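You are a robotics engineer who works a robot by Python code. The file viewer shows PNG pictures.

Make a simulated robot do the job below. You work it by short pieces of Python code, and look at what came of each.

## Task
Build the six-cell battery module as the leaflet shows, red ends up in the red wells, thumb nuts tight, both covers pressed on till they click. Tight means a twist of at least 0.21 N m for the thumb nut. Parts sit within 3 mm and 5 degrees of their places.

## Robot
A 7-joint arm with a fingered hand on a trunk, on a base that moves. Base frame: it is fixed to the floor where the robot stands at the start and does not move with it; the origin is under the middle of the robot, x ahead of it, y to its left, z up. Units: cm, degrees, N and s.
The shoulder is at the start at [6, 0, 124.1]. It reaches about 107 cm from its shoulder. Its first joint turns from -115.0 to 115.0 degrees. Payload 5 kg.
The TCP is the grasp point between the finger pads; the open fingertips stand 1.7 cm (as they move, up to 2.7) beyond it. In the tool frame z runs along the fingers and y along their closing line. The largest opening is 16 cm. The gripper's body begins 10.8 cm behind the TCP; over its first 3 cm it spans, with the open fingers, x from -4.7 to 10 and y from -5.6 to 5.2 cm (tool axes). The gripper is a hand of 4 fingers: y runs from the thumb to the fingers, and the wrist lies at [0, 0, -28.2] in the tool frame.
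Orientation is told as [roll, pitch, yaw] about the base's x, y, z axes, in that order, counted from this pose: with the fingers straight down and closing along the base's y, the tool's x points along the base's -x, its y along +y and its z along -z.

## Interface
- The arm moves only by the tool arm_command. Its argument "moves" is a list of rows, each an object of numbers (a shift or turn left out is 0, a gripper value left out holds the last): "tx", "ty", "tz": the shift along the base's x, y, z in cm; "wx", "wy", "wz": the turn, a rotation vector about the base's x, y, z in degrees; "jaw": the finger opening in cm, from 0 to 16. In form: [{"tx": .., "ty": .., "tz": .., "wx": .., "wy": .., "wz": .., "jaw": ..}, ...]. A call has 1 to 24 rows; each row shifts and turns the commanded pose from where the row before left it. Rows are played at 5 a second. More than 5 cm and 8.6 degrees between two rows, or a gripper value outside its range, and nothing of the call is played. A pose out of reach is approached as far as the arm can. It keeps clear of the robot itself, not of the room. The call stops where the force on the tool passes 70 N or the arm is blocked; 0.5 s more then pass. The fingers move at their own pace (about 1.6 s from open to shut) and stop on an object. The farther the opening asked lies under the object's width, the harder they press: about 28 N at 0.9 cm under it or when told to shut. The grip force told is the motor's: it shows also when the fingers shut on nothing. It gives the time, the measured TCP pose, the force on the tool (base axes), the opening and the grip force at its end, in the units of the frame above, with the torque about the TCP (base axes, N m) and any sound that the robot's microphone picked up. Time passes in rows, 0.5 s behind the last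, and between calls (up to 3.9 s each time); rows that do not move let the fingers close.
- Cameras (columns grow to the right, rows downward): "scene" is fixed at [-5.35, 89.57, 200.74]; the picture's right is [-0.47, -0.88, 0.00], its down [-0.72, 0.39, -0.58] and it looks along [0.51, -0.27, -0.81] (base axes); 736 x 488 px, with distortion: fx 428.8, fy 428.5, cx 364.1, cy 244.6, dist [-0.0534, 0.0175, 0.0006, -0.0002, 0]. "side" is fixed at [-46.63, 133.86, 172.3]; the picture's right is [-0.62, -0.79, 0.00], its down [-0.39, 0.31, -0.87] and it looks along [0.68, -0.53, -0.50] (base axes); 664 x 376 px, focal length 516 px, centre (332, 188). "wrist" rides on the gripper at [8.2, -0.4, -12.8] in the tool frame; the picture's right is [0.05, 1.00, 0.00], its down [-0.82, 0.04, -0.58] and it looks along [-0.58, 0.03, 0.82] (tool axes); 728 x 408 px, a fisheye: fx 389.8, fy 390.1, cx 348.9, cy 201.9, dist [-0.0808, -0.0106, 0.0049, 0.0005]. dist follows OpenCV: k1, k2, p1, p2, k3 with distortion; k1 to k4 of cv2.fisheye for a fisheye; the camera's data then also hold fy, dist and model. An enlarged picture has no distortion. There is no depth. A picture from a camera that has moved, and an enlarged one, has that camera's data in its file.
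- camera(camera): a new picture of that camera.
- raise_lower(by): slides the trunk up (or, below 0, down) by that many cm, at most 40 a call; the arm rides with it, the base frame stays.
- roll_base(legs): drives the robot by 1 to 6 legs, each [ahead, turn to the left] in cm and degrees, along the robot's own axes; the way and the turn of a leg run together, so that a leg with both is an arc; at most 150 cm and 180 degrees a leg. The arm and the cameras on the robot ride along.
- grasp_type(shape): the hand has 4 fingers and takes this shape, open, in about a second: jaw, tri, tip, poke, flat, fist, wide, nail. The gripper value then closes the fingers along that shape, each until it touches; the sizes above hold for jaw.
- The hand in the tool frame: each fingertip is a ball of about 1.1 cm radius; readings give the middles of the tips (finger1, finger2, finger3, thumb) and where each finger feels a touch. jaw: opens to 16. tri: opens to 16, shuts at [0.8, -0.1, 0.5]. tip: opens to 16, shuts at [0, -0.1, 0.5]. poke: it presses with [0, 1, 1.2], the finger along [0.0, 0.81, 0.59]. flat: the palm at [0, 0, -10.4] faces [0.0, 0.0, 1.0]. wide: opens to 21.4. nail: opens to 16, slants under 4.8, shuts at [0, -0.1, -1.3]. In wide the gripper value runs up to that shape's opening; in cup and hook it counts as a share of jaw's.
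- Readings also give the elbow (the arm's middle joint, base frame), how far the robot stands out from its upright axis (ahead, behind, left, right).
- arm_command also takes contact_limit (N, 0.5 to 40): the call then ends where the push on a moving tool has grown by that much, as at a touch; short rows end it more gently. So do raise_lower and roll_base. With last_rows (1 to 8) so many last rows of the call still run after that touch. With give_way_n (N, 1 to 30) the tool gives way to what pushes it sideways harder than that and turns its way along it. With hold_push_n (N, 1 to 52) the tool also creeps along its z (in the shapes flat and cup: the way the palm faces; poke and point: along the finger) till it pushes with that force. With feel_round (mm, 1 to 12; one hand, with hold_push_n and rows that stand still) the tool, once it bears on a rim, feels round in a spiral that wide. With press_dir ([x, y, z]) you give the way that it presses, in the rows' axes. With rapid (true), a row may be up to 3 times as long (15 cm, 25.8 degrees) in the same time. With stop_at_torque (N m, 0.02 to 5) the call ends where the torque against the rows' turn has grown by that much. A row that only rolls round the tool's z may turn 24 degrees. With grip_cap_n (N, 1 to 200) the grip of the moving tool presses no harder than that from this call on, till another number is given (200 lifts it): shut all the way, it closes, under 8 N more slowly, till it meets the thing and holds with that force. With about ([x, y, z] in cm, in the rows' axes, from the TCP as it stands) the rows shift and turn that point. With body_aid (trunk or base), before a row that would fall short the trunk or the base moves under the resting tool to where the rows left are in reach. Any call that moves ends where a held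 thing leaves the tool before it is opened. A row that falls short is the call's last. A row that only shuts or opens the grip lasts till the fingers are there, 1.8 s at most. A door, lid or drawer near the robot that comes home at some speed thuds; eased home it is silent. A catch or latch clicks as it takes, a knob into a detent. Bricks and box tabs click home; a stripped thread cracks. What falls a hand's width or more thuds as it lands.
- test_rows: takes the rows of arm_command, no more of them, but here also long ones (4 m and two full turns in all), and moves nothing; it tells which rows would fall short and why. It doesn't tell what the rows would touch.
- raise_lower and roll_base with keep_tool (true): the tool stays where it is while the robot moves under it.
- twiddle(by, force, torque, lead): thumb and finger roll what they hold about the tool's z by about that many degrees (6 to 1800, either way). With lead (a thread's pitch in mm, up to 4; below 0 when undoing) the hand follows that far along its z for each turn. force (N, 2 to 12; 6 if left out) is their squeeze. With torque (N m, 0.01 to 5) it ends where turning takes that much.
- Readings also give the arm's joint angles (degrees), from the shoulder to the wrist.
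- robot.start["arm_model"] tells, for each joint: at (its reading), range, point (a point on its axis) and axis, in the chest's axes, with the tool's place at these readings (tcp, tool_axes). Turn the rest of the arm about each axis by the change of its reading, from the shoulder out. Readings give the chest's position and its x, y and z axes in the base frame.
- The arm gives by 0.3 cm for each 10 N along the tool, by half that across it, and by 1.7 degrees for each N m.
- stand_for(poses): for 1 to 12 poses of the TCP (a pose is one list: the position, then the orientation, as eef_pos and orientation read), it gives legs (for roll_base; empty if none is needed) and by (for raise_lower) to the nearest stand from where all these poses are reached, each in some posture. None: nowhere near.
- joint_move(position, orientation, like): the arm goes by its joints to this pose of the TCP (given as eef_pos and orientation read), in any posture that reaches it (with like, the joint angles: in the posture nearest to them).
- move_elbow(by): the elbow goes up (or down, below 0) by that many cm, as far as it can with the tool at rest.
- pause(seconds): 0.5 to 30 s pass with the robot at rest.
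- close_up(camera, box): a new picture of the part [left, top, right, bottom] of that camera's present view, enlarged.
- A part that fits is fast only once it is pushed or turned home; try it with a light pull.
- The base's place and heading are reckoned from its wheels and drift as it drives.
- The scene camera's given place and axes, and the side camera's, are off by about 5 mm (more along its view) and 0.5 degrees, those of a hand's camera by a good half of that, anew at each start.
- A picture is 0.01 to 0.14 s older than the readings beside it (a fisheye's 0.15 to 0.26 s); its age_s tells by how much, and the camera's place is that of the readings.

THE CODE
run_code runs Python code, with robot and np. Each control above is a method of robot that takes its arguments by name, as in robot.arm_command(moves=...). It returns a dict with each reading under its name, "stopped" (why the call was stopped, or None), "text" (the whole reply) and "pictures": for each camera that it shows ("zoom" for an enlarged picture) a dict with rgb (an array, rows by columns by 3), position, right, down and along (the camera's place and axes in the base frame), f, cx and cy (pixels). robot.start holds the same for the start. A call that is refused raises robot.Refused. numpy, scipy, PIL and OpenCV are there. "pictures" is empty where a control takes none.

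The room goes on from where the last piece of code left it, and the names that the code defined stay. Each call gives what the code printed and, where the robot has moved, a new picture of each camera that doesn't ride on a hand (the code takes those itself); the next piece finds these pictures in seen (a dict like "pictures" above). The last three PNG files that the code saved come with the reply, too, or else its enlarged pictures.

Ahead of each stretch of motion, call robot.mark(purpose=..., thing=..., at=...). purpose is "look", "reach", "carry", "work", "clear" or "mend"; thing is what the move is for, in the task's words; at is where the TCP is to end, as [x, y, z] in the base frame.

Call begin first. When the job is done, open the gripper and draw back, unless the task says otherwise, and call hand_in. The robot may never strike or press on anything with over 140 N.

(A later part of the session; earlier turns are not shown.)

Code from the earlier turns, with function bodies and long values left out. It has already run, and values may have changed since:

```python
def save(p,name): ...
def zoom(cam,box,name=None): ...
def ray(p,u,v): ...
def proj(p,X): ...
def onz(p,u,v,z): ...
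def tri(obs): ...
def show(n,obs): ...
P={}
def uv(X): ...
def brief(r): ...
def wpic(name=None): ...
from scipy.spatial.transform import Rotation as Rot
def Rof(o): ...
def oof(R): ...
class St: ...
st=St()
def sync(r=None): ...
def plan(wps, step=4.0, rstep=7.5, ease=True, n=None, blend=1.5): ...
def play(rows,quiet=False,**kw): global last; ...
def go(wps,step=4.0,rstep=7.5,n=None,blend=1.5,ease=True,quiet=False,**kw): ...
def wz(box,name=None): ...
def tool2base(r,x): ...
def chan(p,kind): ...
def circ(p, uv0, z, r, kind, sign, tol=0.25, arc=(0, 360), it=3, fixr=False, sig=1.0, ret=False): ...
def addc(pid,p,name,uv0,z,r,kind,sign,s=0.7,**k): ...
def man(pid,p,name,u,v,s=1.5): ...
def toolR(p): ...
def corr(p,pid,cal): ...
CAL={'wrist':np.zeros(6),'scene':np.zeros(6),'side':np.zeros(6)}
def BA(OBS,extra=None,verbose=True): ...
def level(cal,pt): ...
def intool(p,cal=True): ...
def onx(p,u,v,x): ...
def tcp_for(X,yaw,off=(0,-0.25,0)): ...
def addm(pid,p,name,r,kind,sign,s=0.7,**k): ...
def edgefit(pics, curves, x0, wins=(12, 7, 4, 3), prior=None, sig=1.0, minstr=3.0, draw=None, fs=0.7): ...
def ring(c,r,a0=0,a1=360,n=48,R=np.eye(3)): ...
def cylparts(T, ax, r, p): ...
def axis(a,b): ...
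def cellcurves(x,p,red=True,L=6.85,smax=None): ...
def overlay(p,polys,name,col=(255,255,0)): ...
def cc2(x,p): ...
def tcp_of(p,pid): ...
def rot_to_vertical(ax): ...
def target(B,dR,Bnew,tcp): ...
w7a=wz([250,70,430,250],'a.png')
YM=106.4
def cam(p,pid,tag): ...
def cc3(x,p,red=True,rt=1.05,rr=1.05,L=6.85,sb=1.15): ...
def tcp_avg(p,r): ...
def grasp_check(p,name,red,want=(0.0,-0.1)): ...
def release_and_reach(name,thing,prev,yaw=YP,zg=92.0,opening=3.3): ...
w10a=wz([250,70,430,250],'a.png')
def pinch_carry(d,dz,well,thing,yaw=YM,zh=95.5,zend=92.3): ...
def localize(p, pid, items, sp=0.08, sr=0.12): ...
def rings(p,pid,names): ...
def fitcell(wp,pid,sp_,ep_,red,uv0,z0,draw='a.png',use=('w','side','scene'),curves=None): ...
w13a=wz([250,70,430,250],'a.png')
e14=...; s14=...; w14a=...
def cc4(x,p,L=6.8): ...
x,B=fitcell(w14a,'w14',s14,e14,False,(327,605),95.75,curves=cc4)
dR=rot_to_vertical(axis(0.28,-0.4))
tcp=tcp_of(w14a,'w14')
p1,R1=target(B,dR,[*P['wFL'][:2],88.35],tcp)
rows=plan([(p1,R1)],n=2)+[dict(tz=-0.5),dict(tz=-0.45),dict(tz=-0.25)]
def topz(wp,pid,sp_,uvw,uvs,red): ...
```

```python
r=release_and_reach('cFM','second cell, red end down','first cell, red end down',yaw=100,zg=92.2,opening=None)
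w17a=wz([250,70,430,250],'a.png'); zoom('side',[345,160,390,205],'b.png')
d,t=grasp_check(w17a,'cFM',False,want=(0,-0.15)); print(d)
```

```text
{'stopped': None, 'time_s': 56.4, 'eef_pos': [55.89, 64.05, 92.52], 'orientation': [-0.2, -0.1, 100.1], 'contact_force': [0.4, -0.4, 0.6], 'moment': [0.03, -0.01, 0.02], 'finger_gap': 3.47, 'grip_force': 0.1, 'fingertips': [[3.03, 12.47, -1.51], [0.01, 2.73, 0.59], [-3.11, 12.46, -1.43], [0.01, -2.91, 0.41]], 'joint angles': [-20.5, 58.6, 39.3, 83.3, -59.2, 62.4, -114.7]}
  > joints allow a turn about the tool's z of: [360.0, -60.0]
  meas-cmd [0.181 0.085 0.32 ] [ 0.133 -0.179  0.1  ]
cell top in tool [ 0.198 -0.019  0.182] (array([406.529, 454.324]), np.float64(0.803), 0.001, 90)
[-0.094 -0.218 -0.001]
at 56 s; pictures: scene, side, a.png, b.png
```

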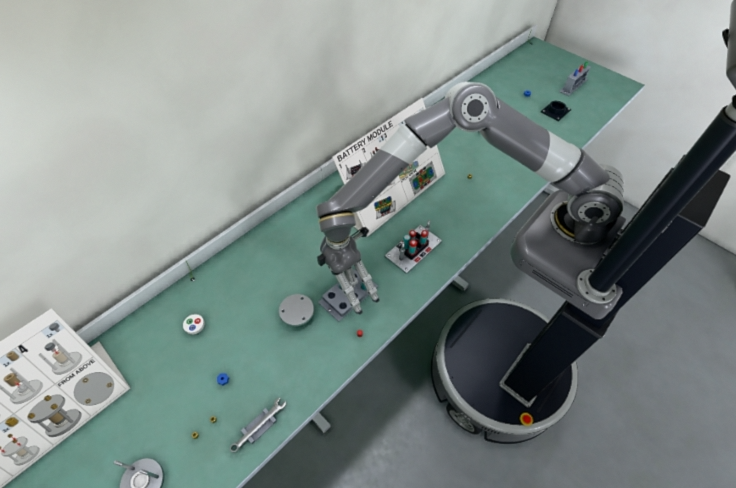

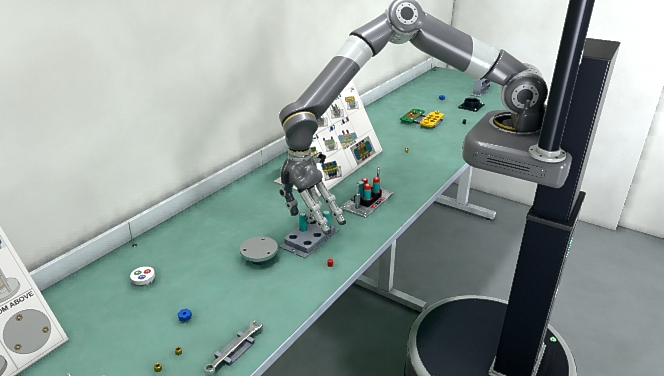

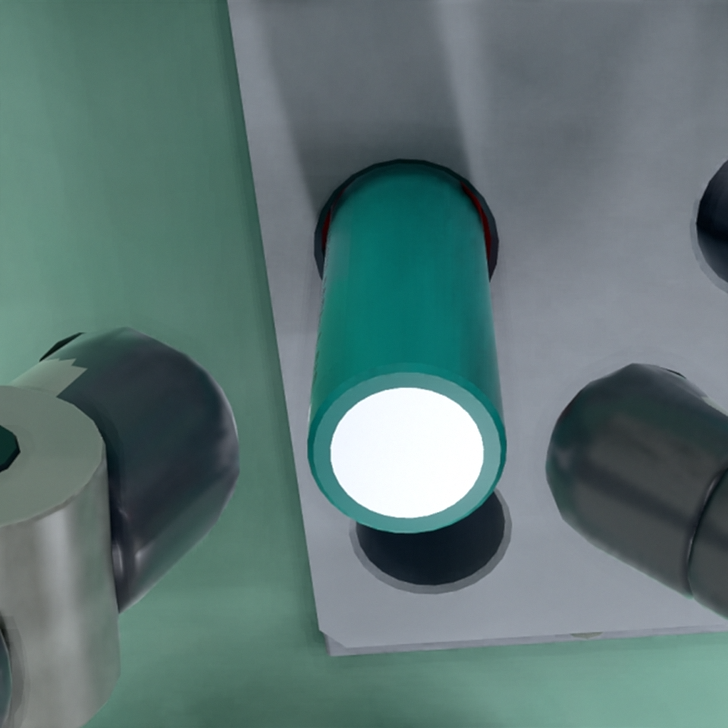

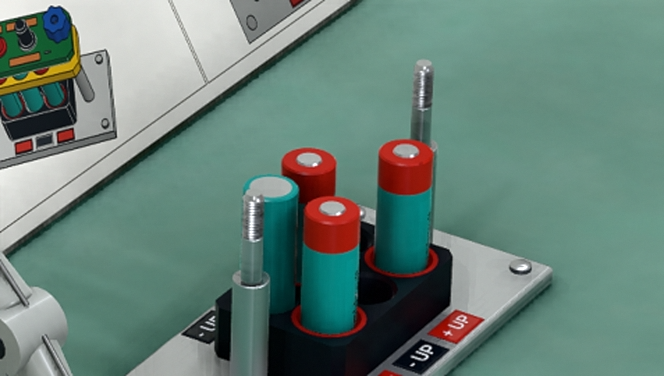

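```python
def plan2(segs):
    sv=(st.p.copy(),st.R.copy(),st.jaw); rows=[]
    for wps,kw in segs:
        rs=plan(wps,**kw); rows+=rs
        for w in rs:
            st.p=st.p+np.array([w['tx'],w['ty'],w['tz']]); st.R=Rot.from_rotvec(np.radians([w['wx'],w['wy'],w['wz']])).as_matrix()@st.R
            if 'jaw' in w: st.jaw=w['jaw']
    st.p,st.R,st.jaw=sv
    return rows
def pinch_carry(d,dz,well,thing,yaw=YM,zh=95.5,zend=92.3):
    rows=[]
    if np.linalg.norm(d)>0.13 or abs(dz)>0.1: rows.append(dict(tx=float(d[0]),ty=float(d[1]),tz=float(dz)))
    r=play(rows+[dict(jaw=0.0)],grip_cap_n=12)
    assert r['finger_gap']>1.0 and r['grip_force']>8
    g2=tcp_for(P[well],yaw,(0.0,-0.1,0))
    robot.mark(purpose='carry',thing=thing,at=[g2[0],g2[1],zend])
    p0=st.p.copy(); y0=oof(st.R)[2]
    return play(plan2([([([p0[0],p0[1],96],None),([p0[0],p0[1],103.3],[0,0,y0+(yaw-y0)*0.13]),([g2[0],g2[1],103.3],[0,0,yaw]),([g2[0],g2[1],101],None)],dict(step=3.7,blend=2.0)),([([g2[0],g2[1],zh],None)],dict(step=2.5,n=3))]))
r=pinch_carry(d,-0.25,'wFR','second cell, red end down',yaw=61.4,zh=95.6,zend=93.9)
w18a=wz([250,10,460,230],'a.png')
s18=zoom('side',[350,158,395,203],'b.png'); e18=zoom('scene',[395,212,440,262],'c.png')
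```

```text
{'stopped': None, 'time_s': 57.9, 'eef_pos': [55.65, 63.96, 92.17], 'orientation': [-0.2, -0.2, 100.1], 'contact_force': [-0.3, 0.1, -0.5], 'moment': [0.0, 0.0, -0.02], 'finger_gap': 1.89, 'grip_force': 11.3, 'fingertips': [[3.02, 12.06, -1.11], [0.02, 1.79, 0.64], [-2.92, 12.0, -1.15], [0.04, -2.08, 0.46]], 'joint angles': [-20.4, 58.5, 39.2, 83.9, -59.2, 61.8, -114.3]}
  > touch: [-, [0.02, 1.03, 0.52], -, [-0.07, -1.04, 0.24]]
  > joints allow a turn about the tool's z of: [360.0, -60.0]
  meas-cmd [0.035 0.213 0.22 ] [ 0.232 -0.162  0.1  ]
{'stopped': None, 'time_s': 61.8, 'eef_pos': [60.76, 34.45, 95.58], 'orientation': [-0.1, 0.0, 61.7], 'contact_force': [0.0, 0.7, -0.9], 'moment': [-0.03, -0.01, 0.0], 'finger_gap': 1.84, 'grip_force': 12.2, 'fingertips': [[3.03, 9.49, 0.55], [0.02, 1.79, 0.64], [-3.02, 9.65, 0.38], [0.0, -2.05, 0.23]], 'joint angles': [10.3, 31.5, 36.8, 127.0, -46.0, 37.4, -86.9]}
  > touch: [-, [-0.01, 1.05, 0.56], -, [-0.04, -1.11, 0.31]]
  > joints allow a turn about the tool's z of: [360.0, -100.0]
  meas-cmd [ 0.038  0.016 -0.02 ] [-0.048 -0.088  0.3  ]
at 62 s; pictures: scene, side, a.png, b.png, c.png
```

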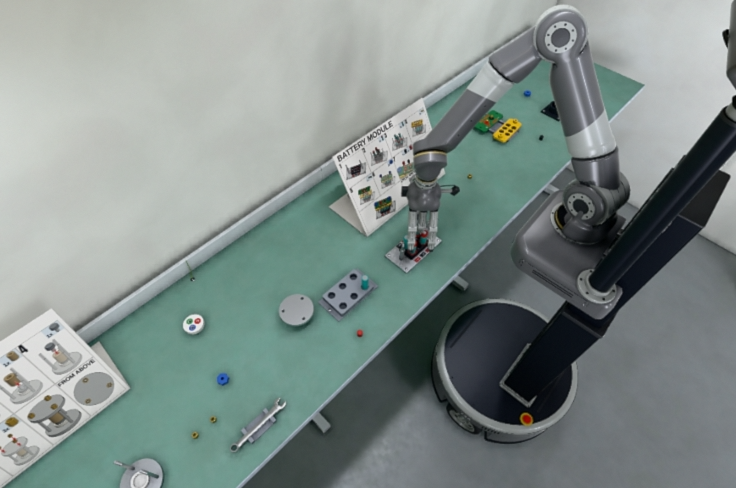

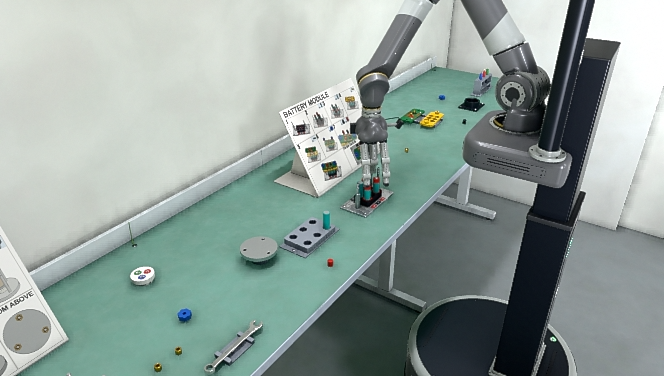

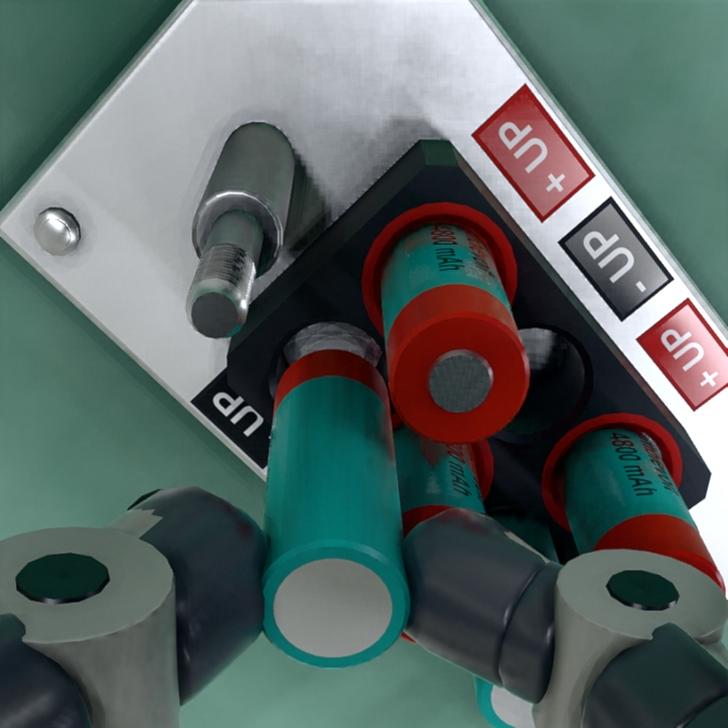

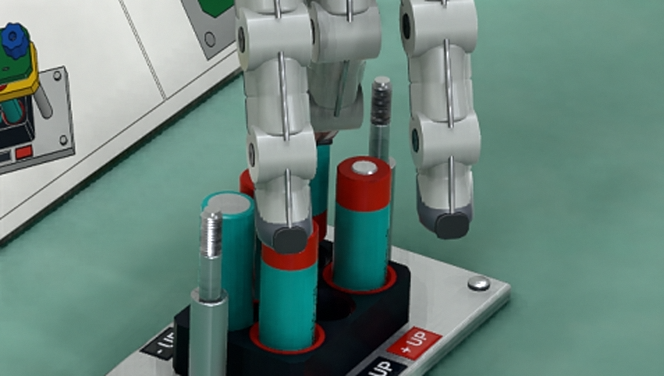

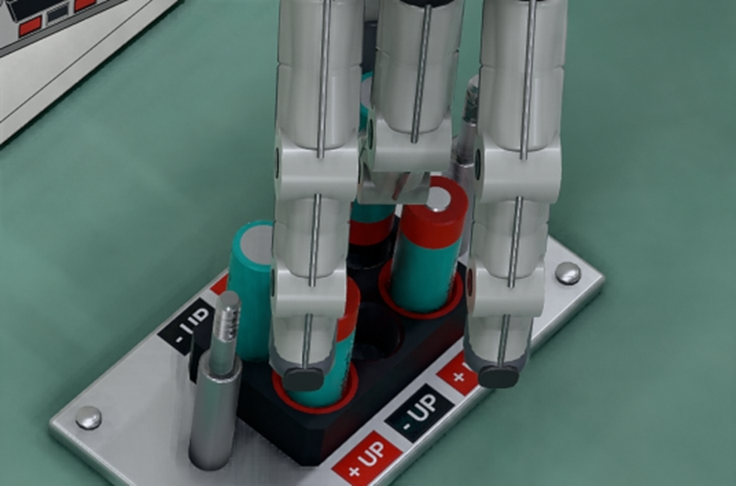

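```python
localize(w18a,'w18',rings(w18a,'w18',['wNR','wNL'])+[('rivFR',57,232,2),('postR',215,315,2)])
def cc5(x,p,L=6.8):
    if p['id']=='w': return cc4(x,p)
    T=x[:3]; ax=axis(x[3],x[4]); rt=1.052; R,h=cylparts(T,ax,rt,p)
    return [ring(T-ax*L,rt,-10,60,14,R),ring(T-ax*(L-1.22),rt,-10,60,14,R)]
x,B=fitcell(w18a,'w18',s18,e18,False,(333,605),95.7,curves=cc5,use=('w','scene')); print(P['wFR'],tcp_of(w18a,'w18'))
```

```text
wNR [444.714 292.309] (array([438.879, 283.031]), 1.42, 0.003, 63)
wNL [616.284 485.565] (array([610.86 , 478.094]), 1.42, 0.005, 62)
w18 [-0.031  0.173  0.06   0.037  0.048  0.038] [ 0.1  0.6  0.4 -0.3  0.1 -0.2 -0.5  0.1]
all [60.76  34.445 95.779 -0.534  0.157] [0.005 0.01  0.015 0.06  0.07 ] (0.26, 148, 160) [60.824 34.426 88.949]
wrist only [60.763 34.451 95.768 -0.524  0.179] [0.009 0.018 0.031 0.072 0.086] (0.25, 117, 132) [60.826 34.43  88.938]
[60.81  34.386 87.906] [60.58  34.5   95.673]
at 62 s; pictures: a.png
```

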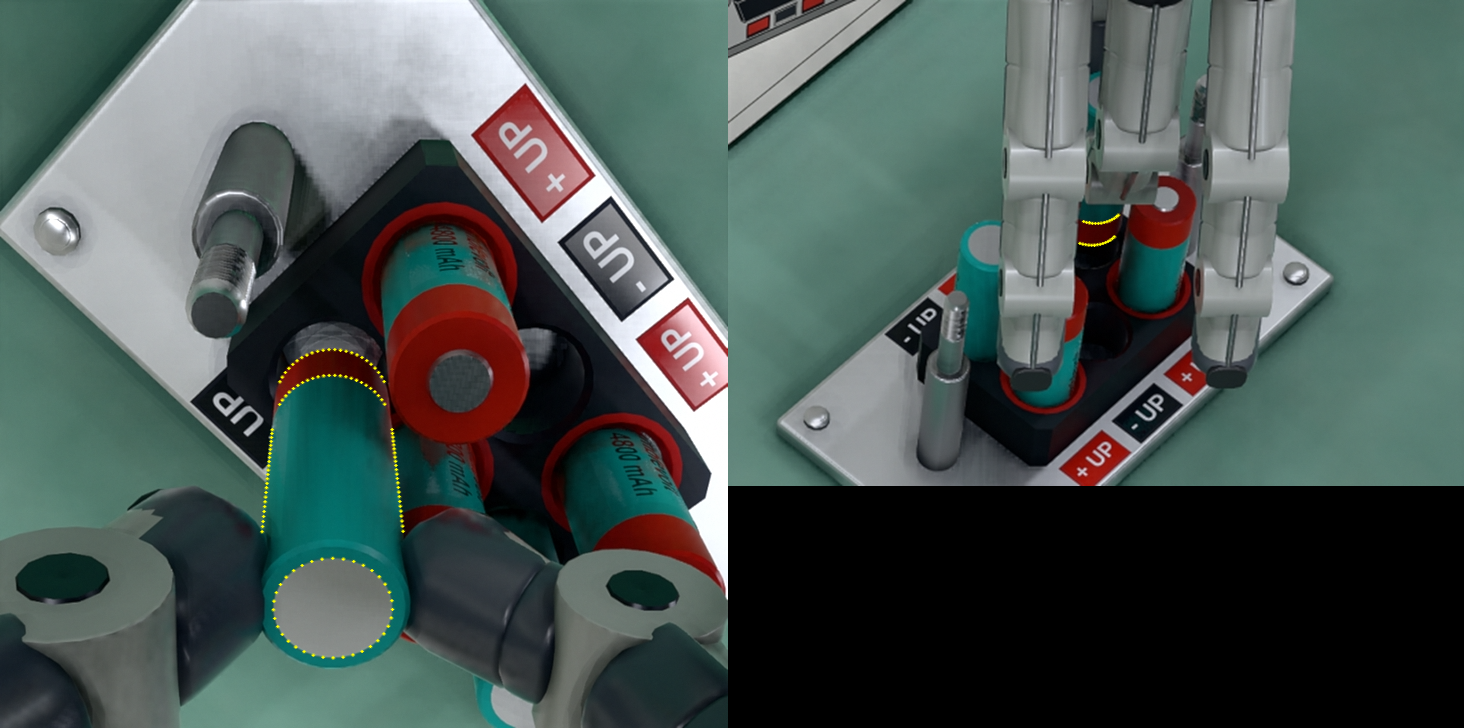

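```python
dR=rot_to_vertical(axis(-0.53,0.16)); tcp=tcp_of(w18a,'w18')
p1,R1=target(B,dR,[*P['wFR'][:2],88.35],tcp)
rows=plan([(p1,R1)],n=1)+[dict(tz=-0.5),dict(tz=-0.5),dict(tz=-0.25)]
r=play(rows,contact_limit=3)
w19a=wz([250,10,460,230],'a.png')
if not r['stopped'] or r['eef_pos'][2]<94.15:
    robot.mark(purpose='clear',thing='second cell, red end down',at=[st.p[0],st.p[1],98])
    r=play([dict(jaw=3.0)])
    w20a=wz([250,10,460,230],'b.png')
```

```text
{'stopped': None, 'time_s': 63.1, 'eef_pos': [60.75, 34.45, 93.96], 'orientation': [0.2, 0.2, 61.6], 'contact_force': [-0.8, 0.0, -0.9], 'moment': [-0.02, 0.05, 0.02], 'finger_gap': 1.84, 'grip_force': 12.2, 'fingertips': [[3.03, 9.49, 0.55], [0.02, 1.79, 0.64], [-3.02, 9.65, 0.38], [0.0, -2.05, 0.23]], 'joint angles': [9.0, 33.9, 34.8, 126.7, -47.5, 35.2, -85.0]}
  > touch: [-, [0.0, 1.01, 0.58], -, [0.04, -1.08, 0.34]]
  > joints allow a turn about the tool's z of: [360.0, -100.0]
  meas-cmd [-0.021  0.074  0.207] [-0.239 -0.259  0.2  ]
{'stopped': None, 'time_s': 64.3, 'eef_pos': [60.74, 34.47, 93.96], 'orientation': [0.2, 0.1, 61.6], 'contact_force': [0.5, 0.7, -0.6], 'moment': [-0.01, -0.02, -0.02], 'finger_gap': 2.85, 'grip_force': 0.1, 'fingertips': [[3.03, 9.49, 0.55], [0.01, 2.36, 0.64], [-3.02, 9.65, 0.38], [0.0, -2.6, 0.39]], 'joint angles': [8.9, 33.9, 34.8, 126.7, -47.5, 35.2, -84.9]}
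  > mean force: [-0.4, -0.1, -0.17]
  > joints allow a turn about the tool's z of: [360.0, -100.0]
  meas-cmd [-0.031  0.094  0.207] [-0.152 -0.307  0.2  ]
at 64 s; pictures: scene, side, a.png, b.png
```

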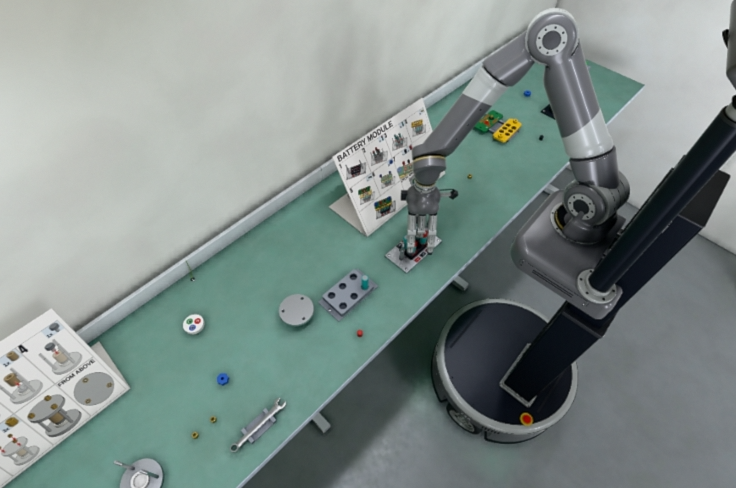

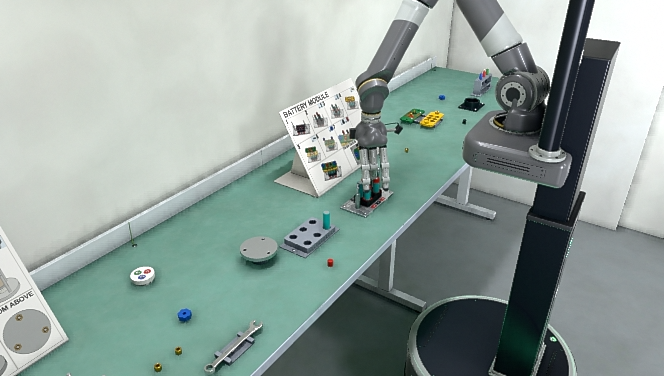

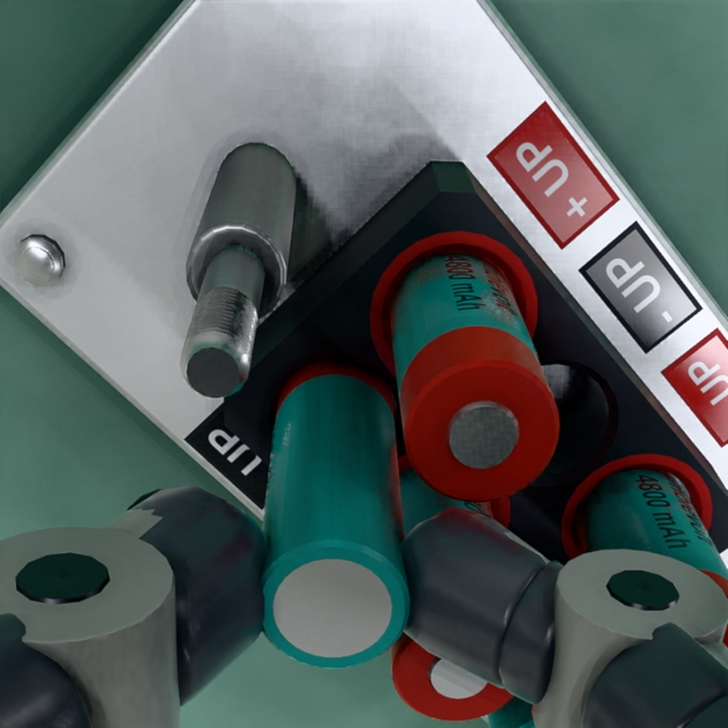

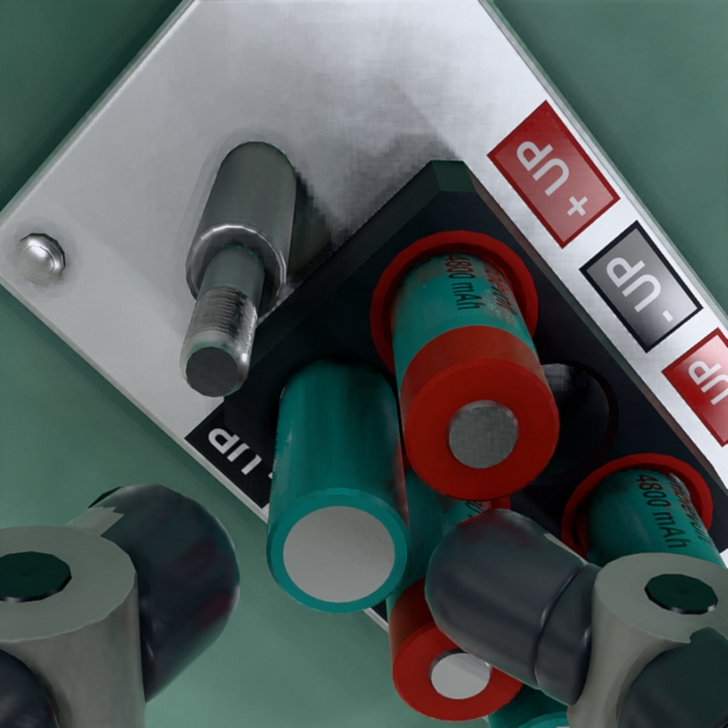

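```python
r=release_and_reach('cNR','third cell, red end down','second cell, red end down',yaw=61.4,zg=92.15,opening=None)
w21a=wz([250,70,430,250],'a.png'); zoom('side',[345,160,390,205],'b.png')
d,t=grasp_check(w21a,'cNR',False,want=(0,-0.15)); print(d)
```

```text
{'stopped': None, 'time_s': 67.1, 'eef_pos': [52.25, 58.23, 92.16], 'orientation': [-0.2, 0.2, 61.1], 'contact_force': [0.5, -0.1, 0.7], 'moment': [-0.02, 0.03, -0.03], 'finger_gap': 3.45, 'grip_force': 0.1, 'fingertips': [[3.01, 12.46, -1.56], [0.02, 2.62, 0.6], [-2.99, 12.48, -1.47], [0.05, -2.98, 0.38]], 'joint angles': [-21.8, 49.6, 33.2, 98.5, -51.0, 51.0, -70.4]}
  > joints allow a turn about the tool's z of: [340.0, -110.0]
  meas-cmd [-0.08   0.104  0.01 ] [-0.272 -0.079 -0.3  ]
cell top in tool [ 0.338 -0.254 -0.198] (array([384.408, 461.617]), np.float64(0.784), 0.0, 90)
[-0.072 -0.346  0.002]
at 67 s; pictures: scene, side, a.png, b.png
```

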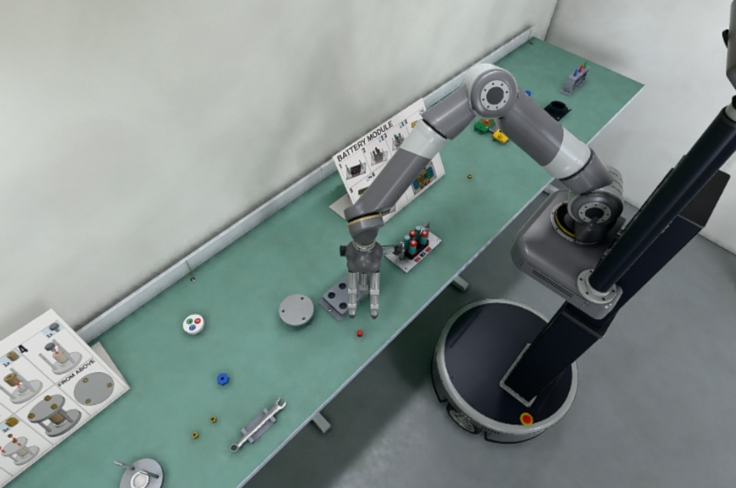

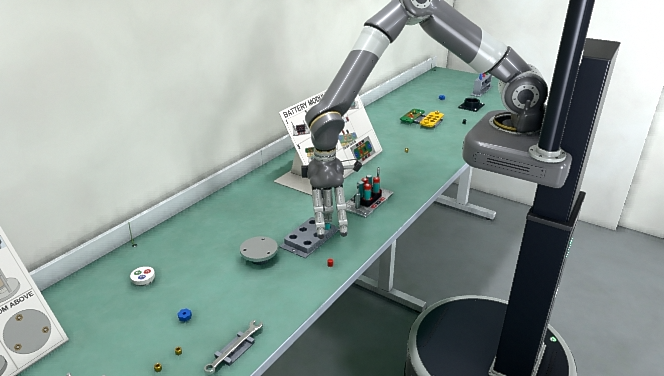

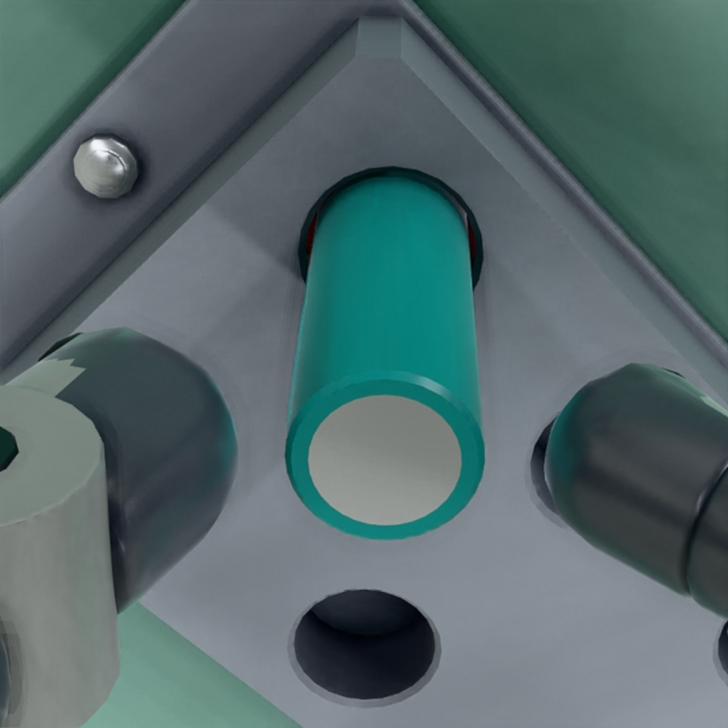

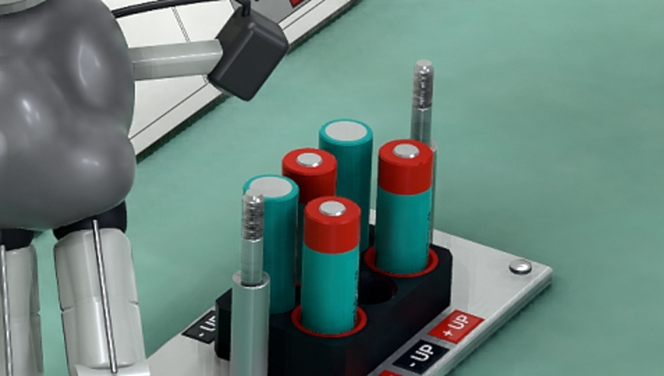

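```python
def cell_in_tool(p,uv0,red):
    t=intool(p); 
    # fit the disc on a plane, then scale the range by the known radius
    o=circ(t,uv0,0.0,0.455 if red else 0.803,'G' if red else 'R',-1,tol=0.2); c=onz(t,*o[0],0.0)
    return t['position']+(c-t['position'])*(0.455 if red else 0.803)/o[1],o
w21b=wz([250,70,430,250])
for p,q,red in [(w21a,(384,461),False),(w21b,(384,461),False),(w17a,(406,454),False),(w13a,(416,472),False),(w10a,(392,488),True),(w7a,(397,477),True),(w14a,(327,608),False),(w18a,(333,608),False)]: print(cell_in_tool(p,q,red))
```

```text
(array([ 0.161, -0.249,  0.08 ]), (array([384.423, 461.635]), np.float64(0.798), 0.002, 90))
(array([ 0.161, -0.249,  0.08 ]), (array([384.431, 461.632]), np.float64(0.798), 0.003, 90))
(array([ 0.19 , -0.019,  0.195]), (array([406.547, 454.338]), np.float64(0.791), 0.001, 90))
(array([-0.034,  0.101,  0.195]), (array([416.757, 472.732]), np.float64(0.791), 0.002, 90))
(array([ 0.084, -0.162, -0.303]), (array([392.217, 488.376]), np.float64(0.466), 0.002, 74))
(array([-0.068, -0.108,  0.143]), (array([396.906, 477.303]), np.float64(0.45), 0.002, 82))
(array([-0.014, -0.265, -0.266]), (array([326.478, 609.932]), np.float64(0.82), 0.002, 90))
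(array([-0.047, -0.186, -0.189]), (array([332.29 , 609.027]), np.float64(0.815), 0.003, 90))
at 67 s; pictures: 135_zoom.png
```

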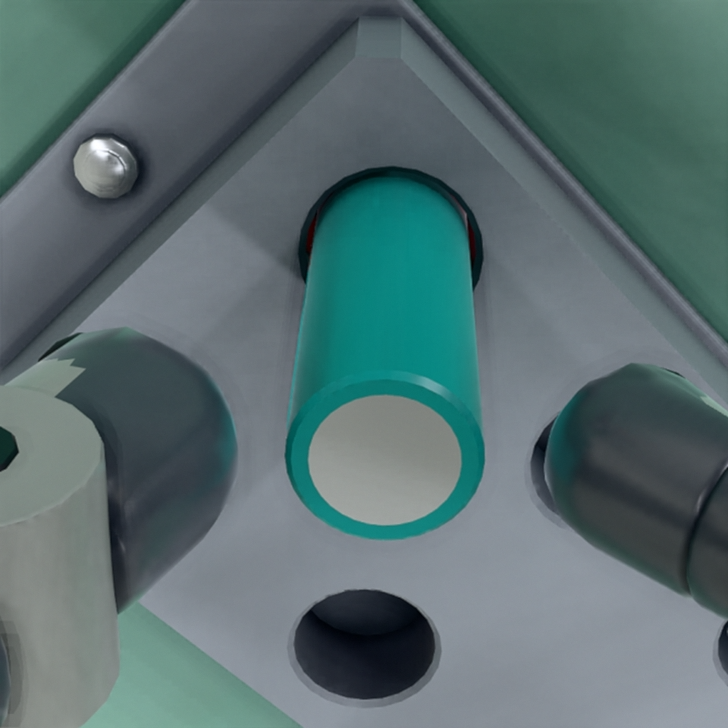

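```python
d=toolR(w21a)@np.array([0.17,-0.08,0]); print(d)
r=pinch_carry(d,-0.03,'wNM','third cell, red end down',yaw=61.4,zh=95.6,zend=94.1)
w22a=wz([250,10,460,230],'a.png')
s22=zoom('side',[350,158,395,203],'b.png'); e22=zoom('scene',[395,215,440,265],'c.png')
print(cell_in_tool(w22a,(333,608),False))
```

```text
[-0.012 -0.187  0.001]
{'stopped': None, 'time_s': 69.0, 'eef_pos': [52.31, 57.93, 92.14], 'orientation': [-0.3, 0.1, 61.2], 'contact_force': [-0.9, 0.9, 0.3], 'moment': [0.0, -0.01, 0.02], 'finger_gap': 1.84, 'grip_force': 12.7, 'fingertips': [[2.99, 11.07, -0.29], [0.0, 1.77, 0.66], [-3.09, 11.11, -0.42], [0.0, -2.06, 0.33]], 'joint angles': [-21.5, 49.3, 33.3, 99.0, -51.0, 50.6, -70.3]}
  > touch: [-, [0.02, 1.03, 0.58], -, [-0.04, -1.18, 0.23]]
  > joints allow a turn about the tool's z of: [340.0, -110.0]
  meas-cmd [-0.008 -0.009  0.02 ] [-0.232 -0.215 -0.2  ]
{'stopped': None, 'time_s': 72.5, 'eef_pos': [57.22, 36.14, 95.6], 'orientation': [-0.3, 0.1, 61.2], 'contact_force': [-0.5, 0.1, -0.7], 'moment': [0.0, 0.05, -0.01], 'finger_gap': 1.83, 'grip_force': 11.9, 'fingertips': [[3.08, 9.58, 0.39], [0.0, 1.77, 0.66], [-3.08, 9.53, 0.41], [0.0, -2.06, 0.33]], 'joint angles': [4.7, 30.1, 35.9, 129.1, -44.9, 35.6, -81.0]}
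  > touch: [-, [0.06, 1.03, 0.57], -, [-0.02, -1.12, 0.41]]
  > joints allow a turn about the tool's z of: [360.0, -100.0]
  meas-cmd [-0.107 -0.055  0.   ] [-0.232 -0.215 -0.2  ]
(array([-0.028, -0.175, -0.235]), (array([333.121, 609.841]), np.float64(0.818), 0.003, 90))
at 72 s; pictures: scene, side, a.png, b.png, c.png
```

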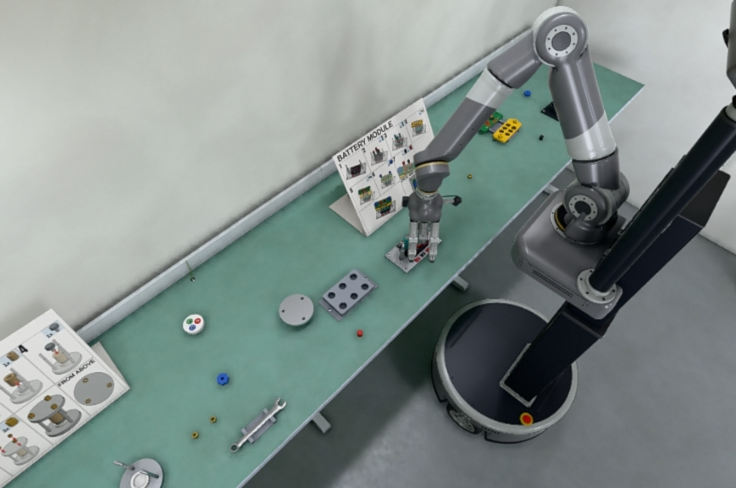

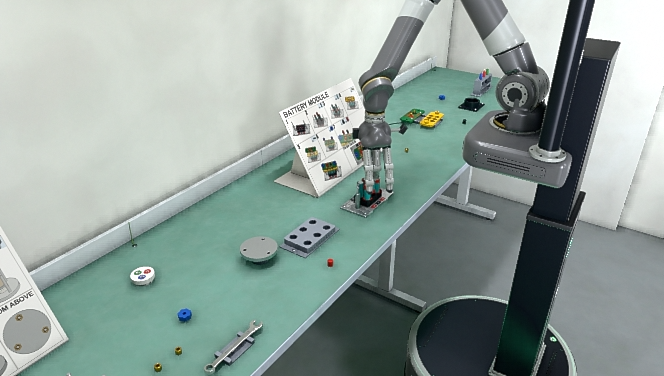

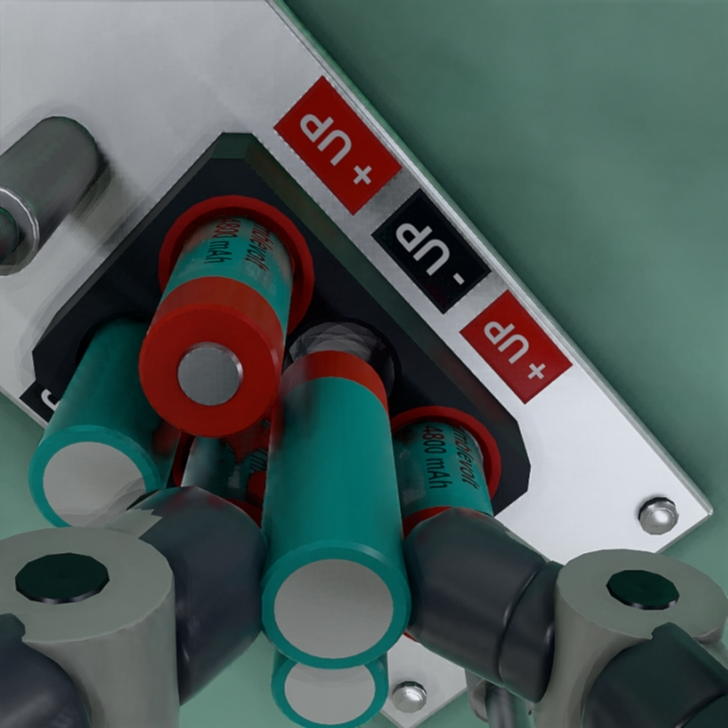

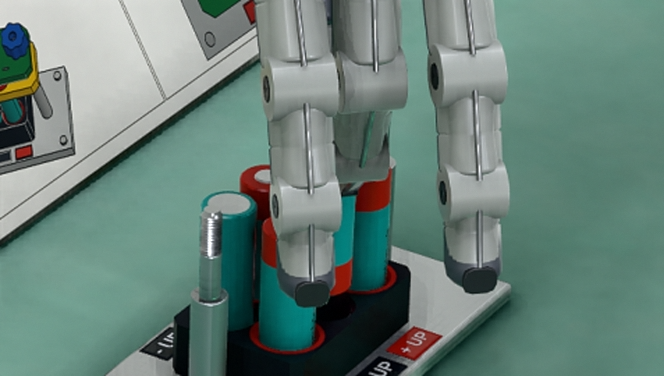

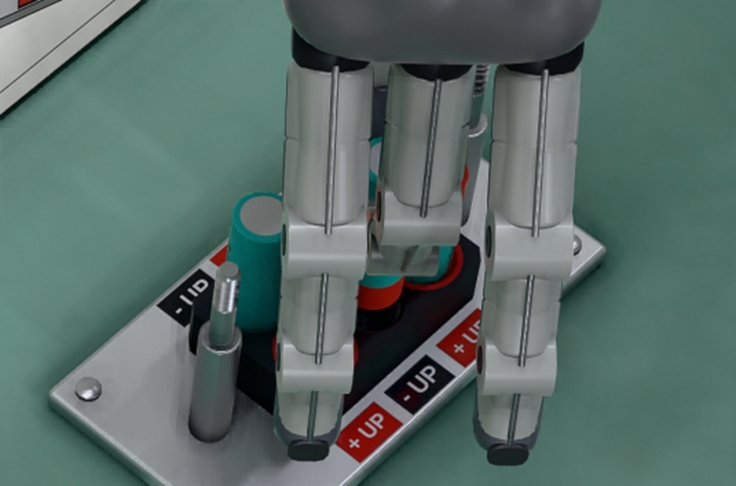

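```python
localize(w22a,'w22',rings(w22a,'w22',['wNR','wNL'])+[('rivNL',658,517,2),('rivFL',409,697,2)])
x,B=fitcell(w22a,'w22',s22,e22,False,(333,605),95.7,curves=cc5,use=('w','scene')); print(P['wNM'],tcp_of(w22a,'w22'))
```

```text
wNR [236.094 285.968] (array([235.761, 276.769]), 1.42, 0.008, 61)
wNL [431.429 479.596] (array([429.912, 471.767]), 1.42, 0.003, 38)
w22 [ 0.042  0.127  0.083  0.006 -0.015  0.083] [-0.7  0.3  0.8  0.1 -0.1 -0.4  0.1 -0.3]
all [57.489 36.247 95.627 -0.916  0.456] [0.01  0.019 0.033 0.078 0.102] (0.49, 110, 160) [57.598 36.193 88.798]
wrist only [57.45  36.169 95.766 -1.117  0.187] [0.009 0.019 0.032 0.069 0.092] (0.25, 125, 132) [57.583 36.147 88.937]
[57.415 36.147 87.907] [57.287 36.235 95.615]
at 72 s; pictures: a.png
```

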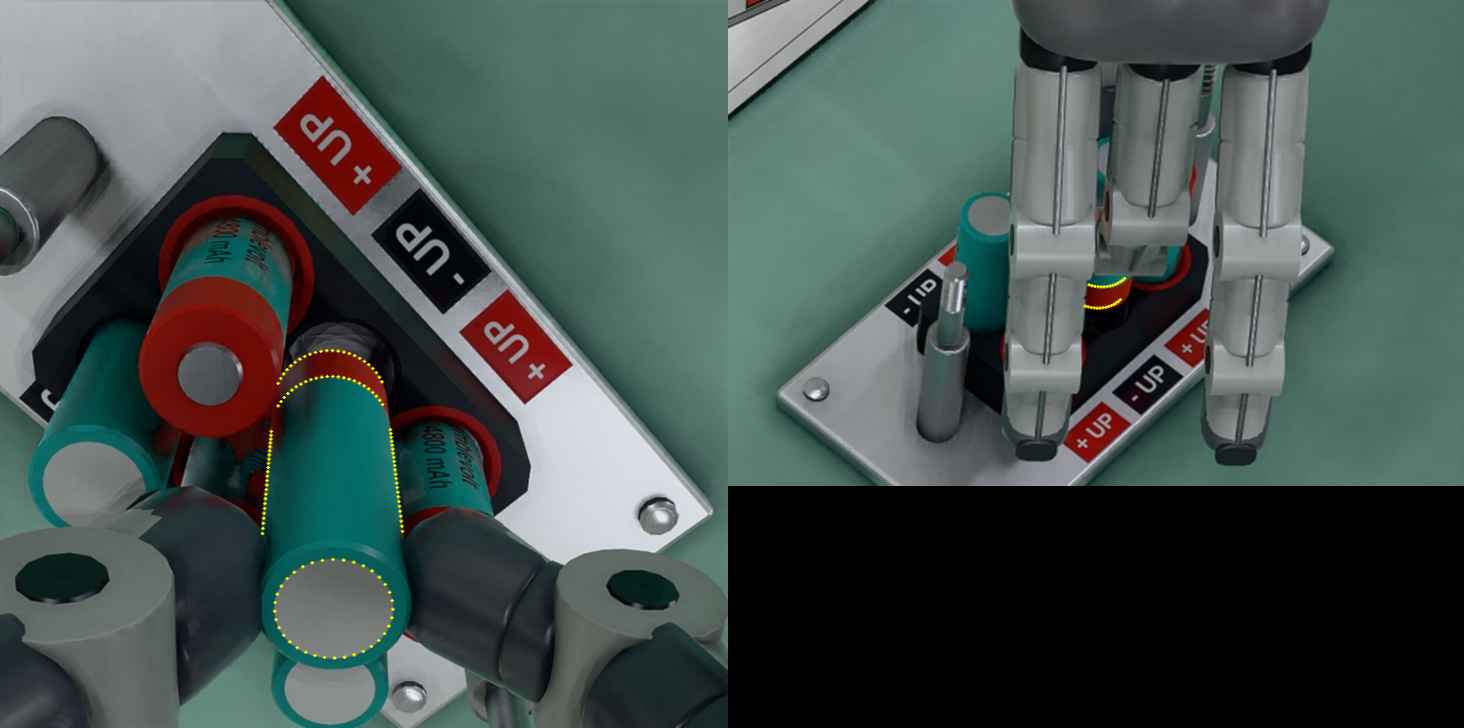

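```python
B=np.array([57.587,36.16,88.88]); dR=rot_to_vertical(axis(-1.05,0.25)); tcp=tcp_of(w22a,'w22')
p1,R1=target(B,dR,[*P['wNM'][:2],88.35],tcp)
rows=plan([(p1,R1)],n=1)+[dict(tz=-0.45),dict(tz=-0.4),dict(tz=-0.2)]
r=play(rows,contact_limit=3)
w23a=wz([250,10,460,230],'a.png'); zoom('side',[350,158,395,203],'b.png')
```

```text
{'stopped': None, 'time_s': 73.7, 'eef_pos': [57.3, 36.15, 93.98], 'orientation': [0.7, 0.1, 61.3], 'contact_force': [-1.2, 0.1, 0.2], 'moment': [-0.02, 0.02, -0.01], 'finger_gap': 1.83, 'grip_force': 11.8, 'fingertips': [[3.08, 9.58, 0.39], [0.0, 1.77, 0.66], [-3.08, 9.53, 0.41], [0.0, -2.06, 0.33]], 'joint angles': [4.2, 32.5, 34.5, 128.7, -45.7, 33.7, -80.2]}
  > touch: [-, [0.03, 1.1, 0.67], -, [0.01, -1.2, 0.41]]
  > joints allow a turn about the tool's z of: [360.0, -100.0]
  meas-cmd [ 0.021 -0.002 -0.045] [-0.003 -0.388 -0.101]
at 74 s; pictures: scene, side, a.png, b.png
```

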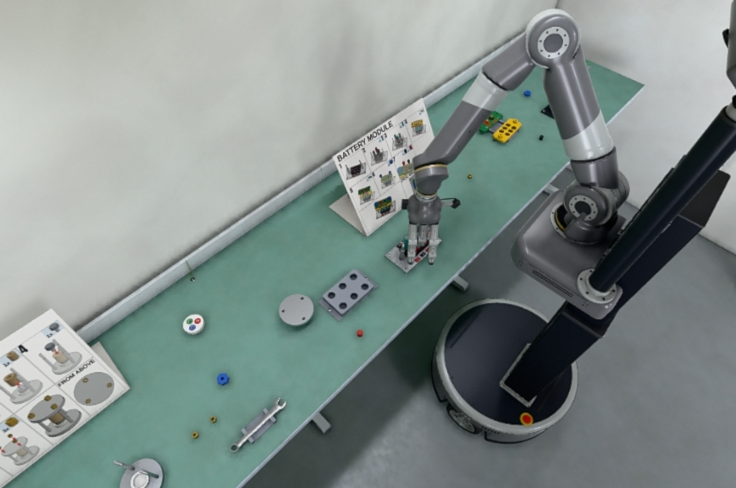

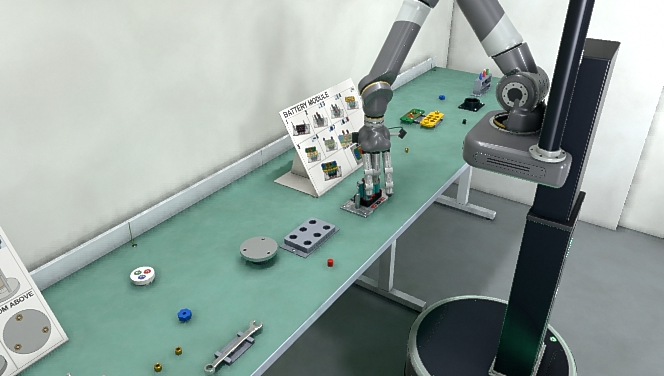

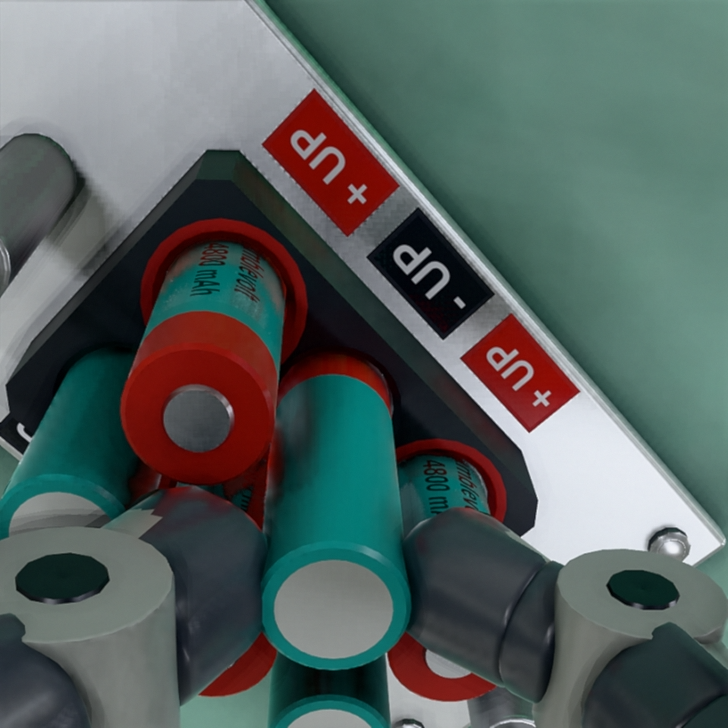

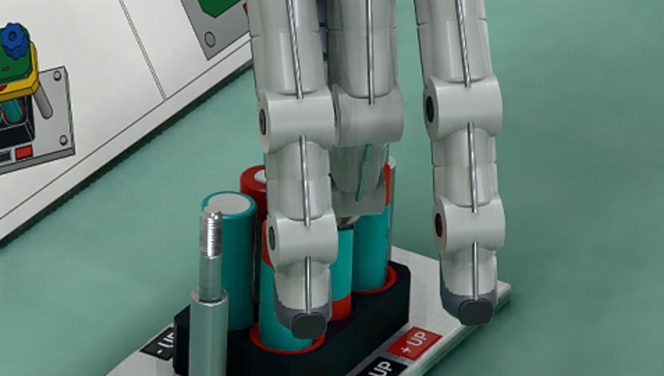

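```python
robot.mark(purpose='clear',thing='third cell, red end down',at=[st.p[0],st.p[1],98])
r=play([dict(jaw=2.7)])
w24a=wz([250,10,460,230],'a.png'); print(cell_in_tool(w24a,(333,555),False))
yS=zoom('scene',[468,103,528,148],'b.png'); yD=zoom('side',[396,103,450,135],'c.png')
```

```text
{'stopped': None, 'time_s': 75.0, 'eef_pos': [57.2, 36.06, 94.07], 'orientation': [0.8, 0.2, 61.2], 'contact_force': [-1.2, 0.6, 2.7], 'moment': [-0.03, -0.05, 0.01], 'finger_gap': 2.6, 'grip_force': 0.0, 'fingertips': [[3.04, 9.68, 0.31], [-0.03, 2.3, 0.59], [-3.02, 9.61, 0.29], [0.03, -2.33, 0.28]], 'joint angles': [4.2, 32.4, 34.6, 128.7, -45.7, 33.7, -80.1]}
  > mean force: [-1.3, 0.65, 0.79]
  > touch: [-, -, -, [0.06, -3.15, 1.15]]
  > joints allow a turn about the tool's z of: [360.0, -100.0]
  meas-cmd [-0.079 -0.092  0.045] [-0.043 -0.252 -0.202]
(array([ 0.068, -0.226,  1.302]), (array([330.487, 545.517]), np.float64(0.729), 0.003, 90))
at 76 s; pictures: scene, side, a.png, b.png, c.png
```

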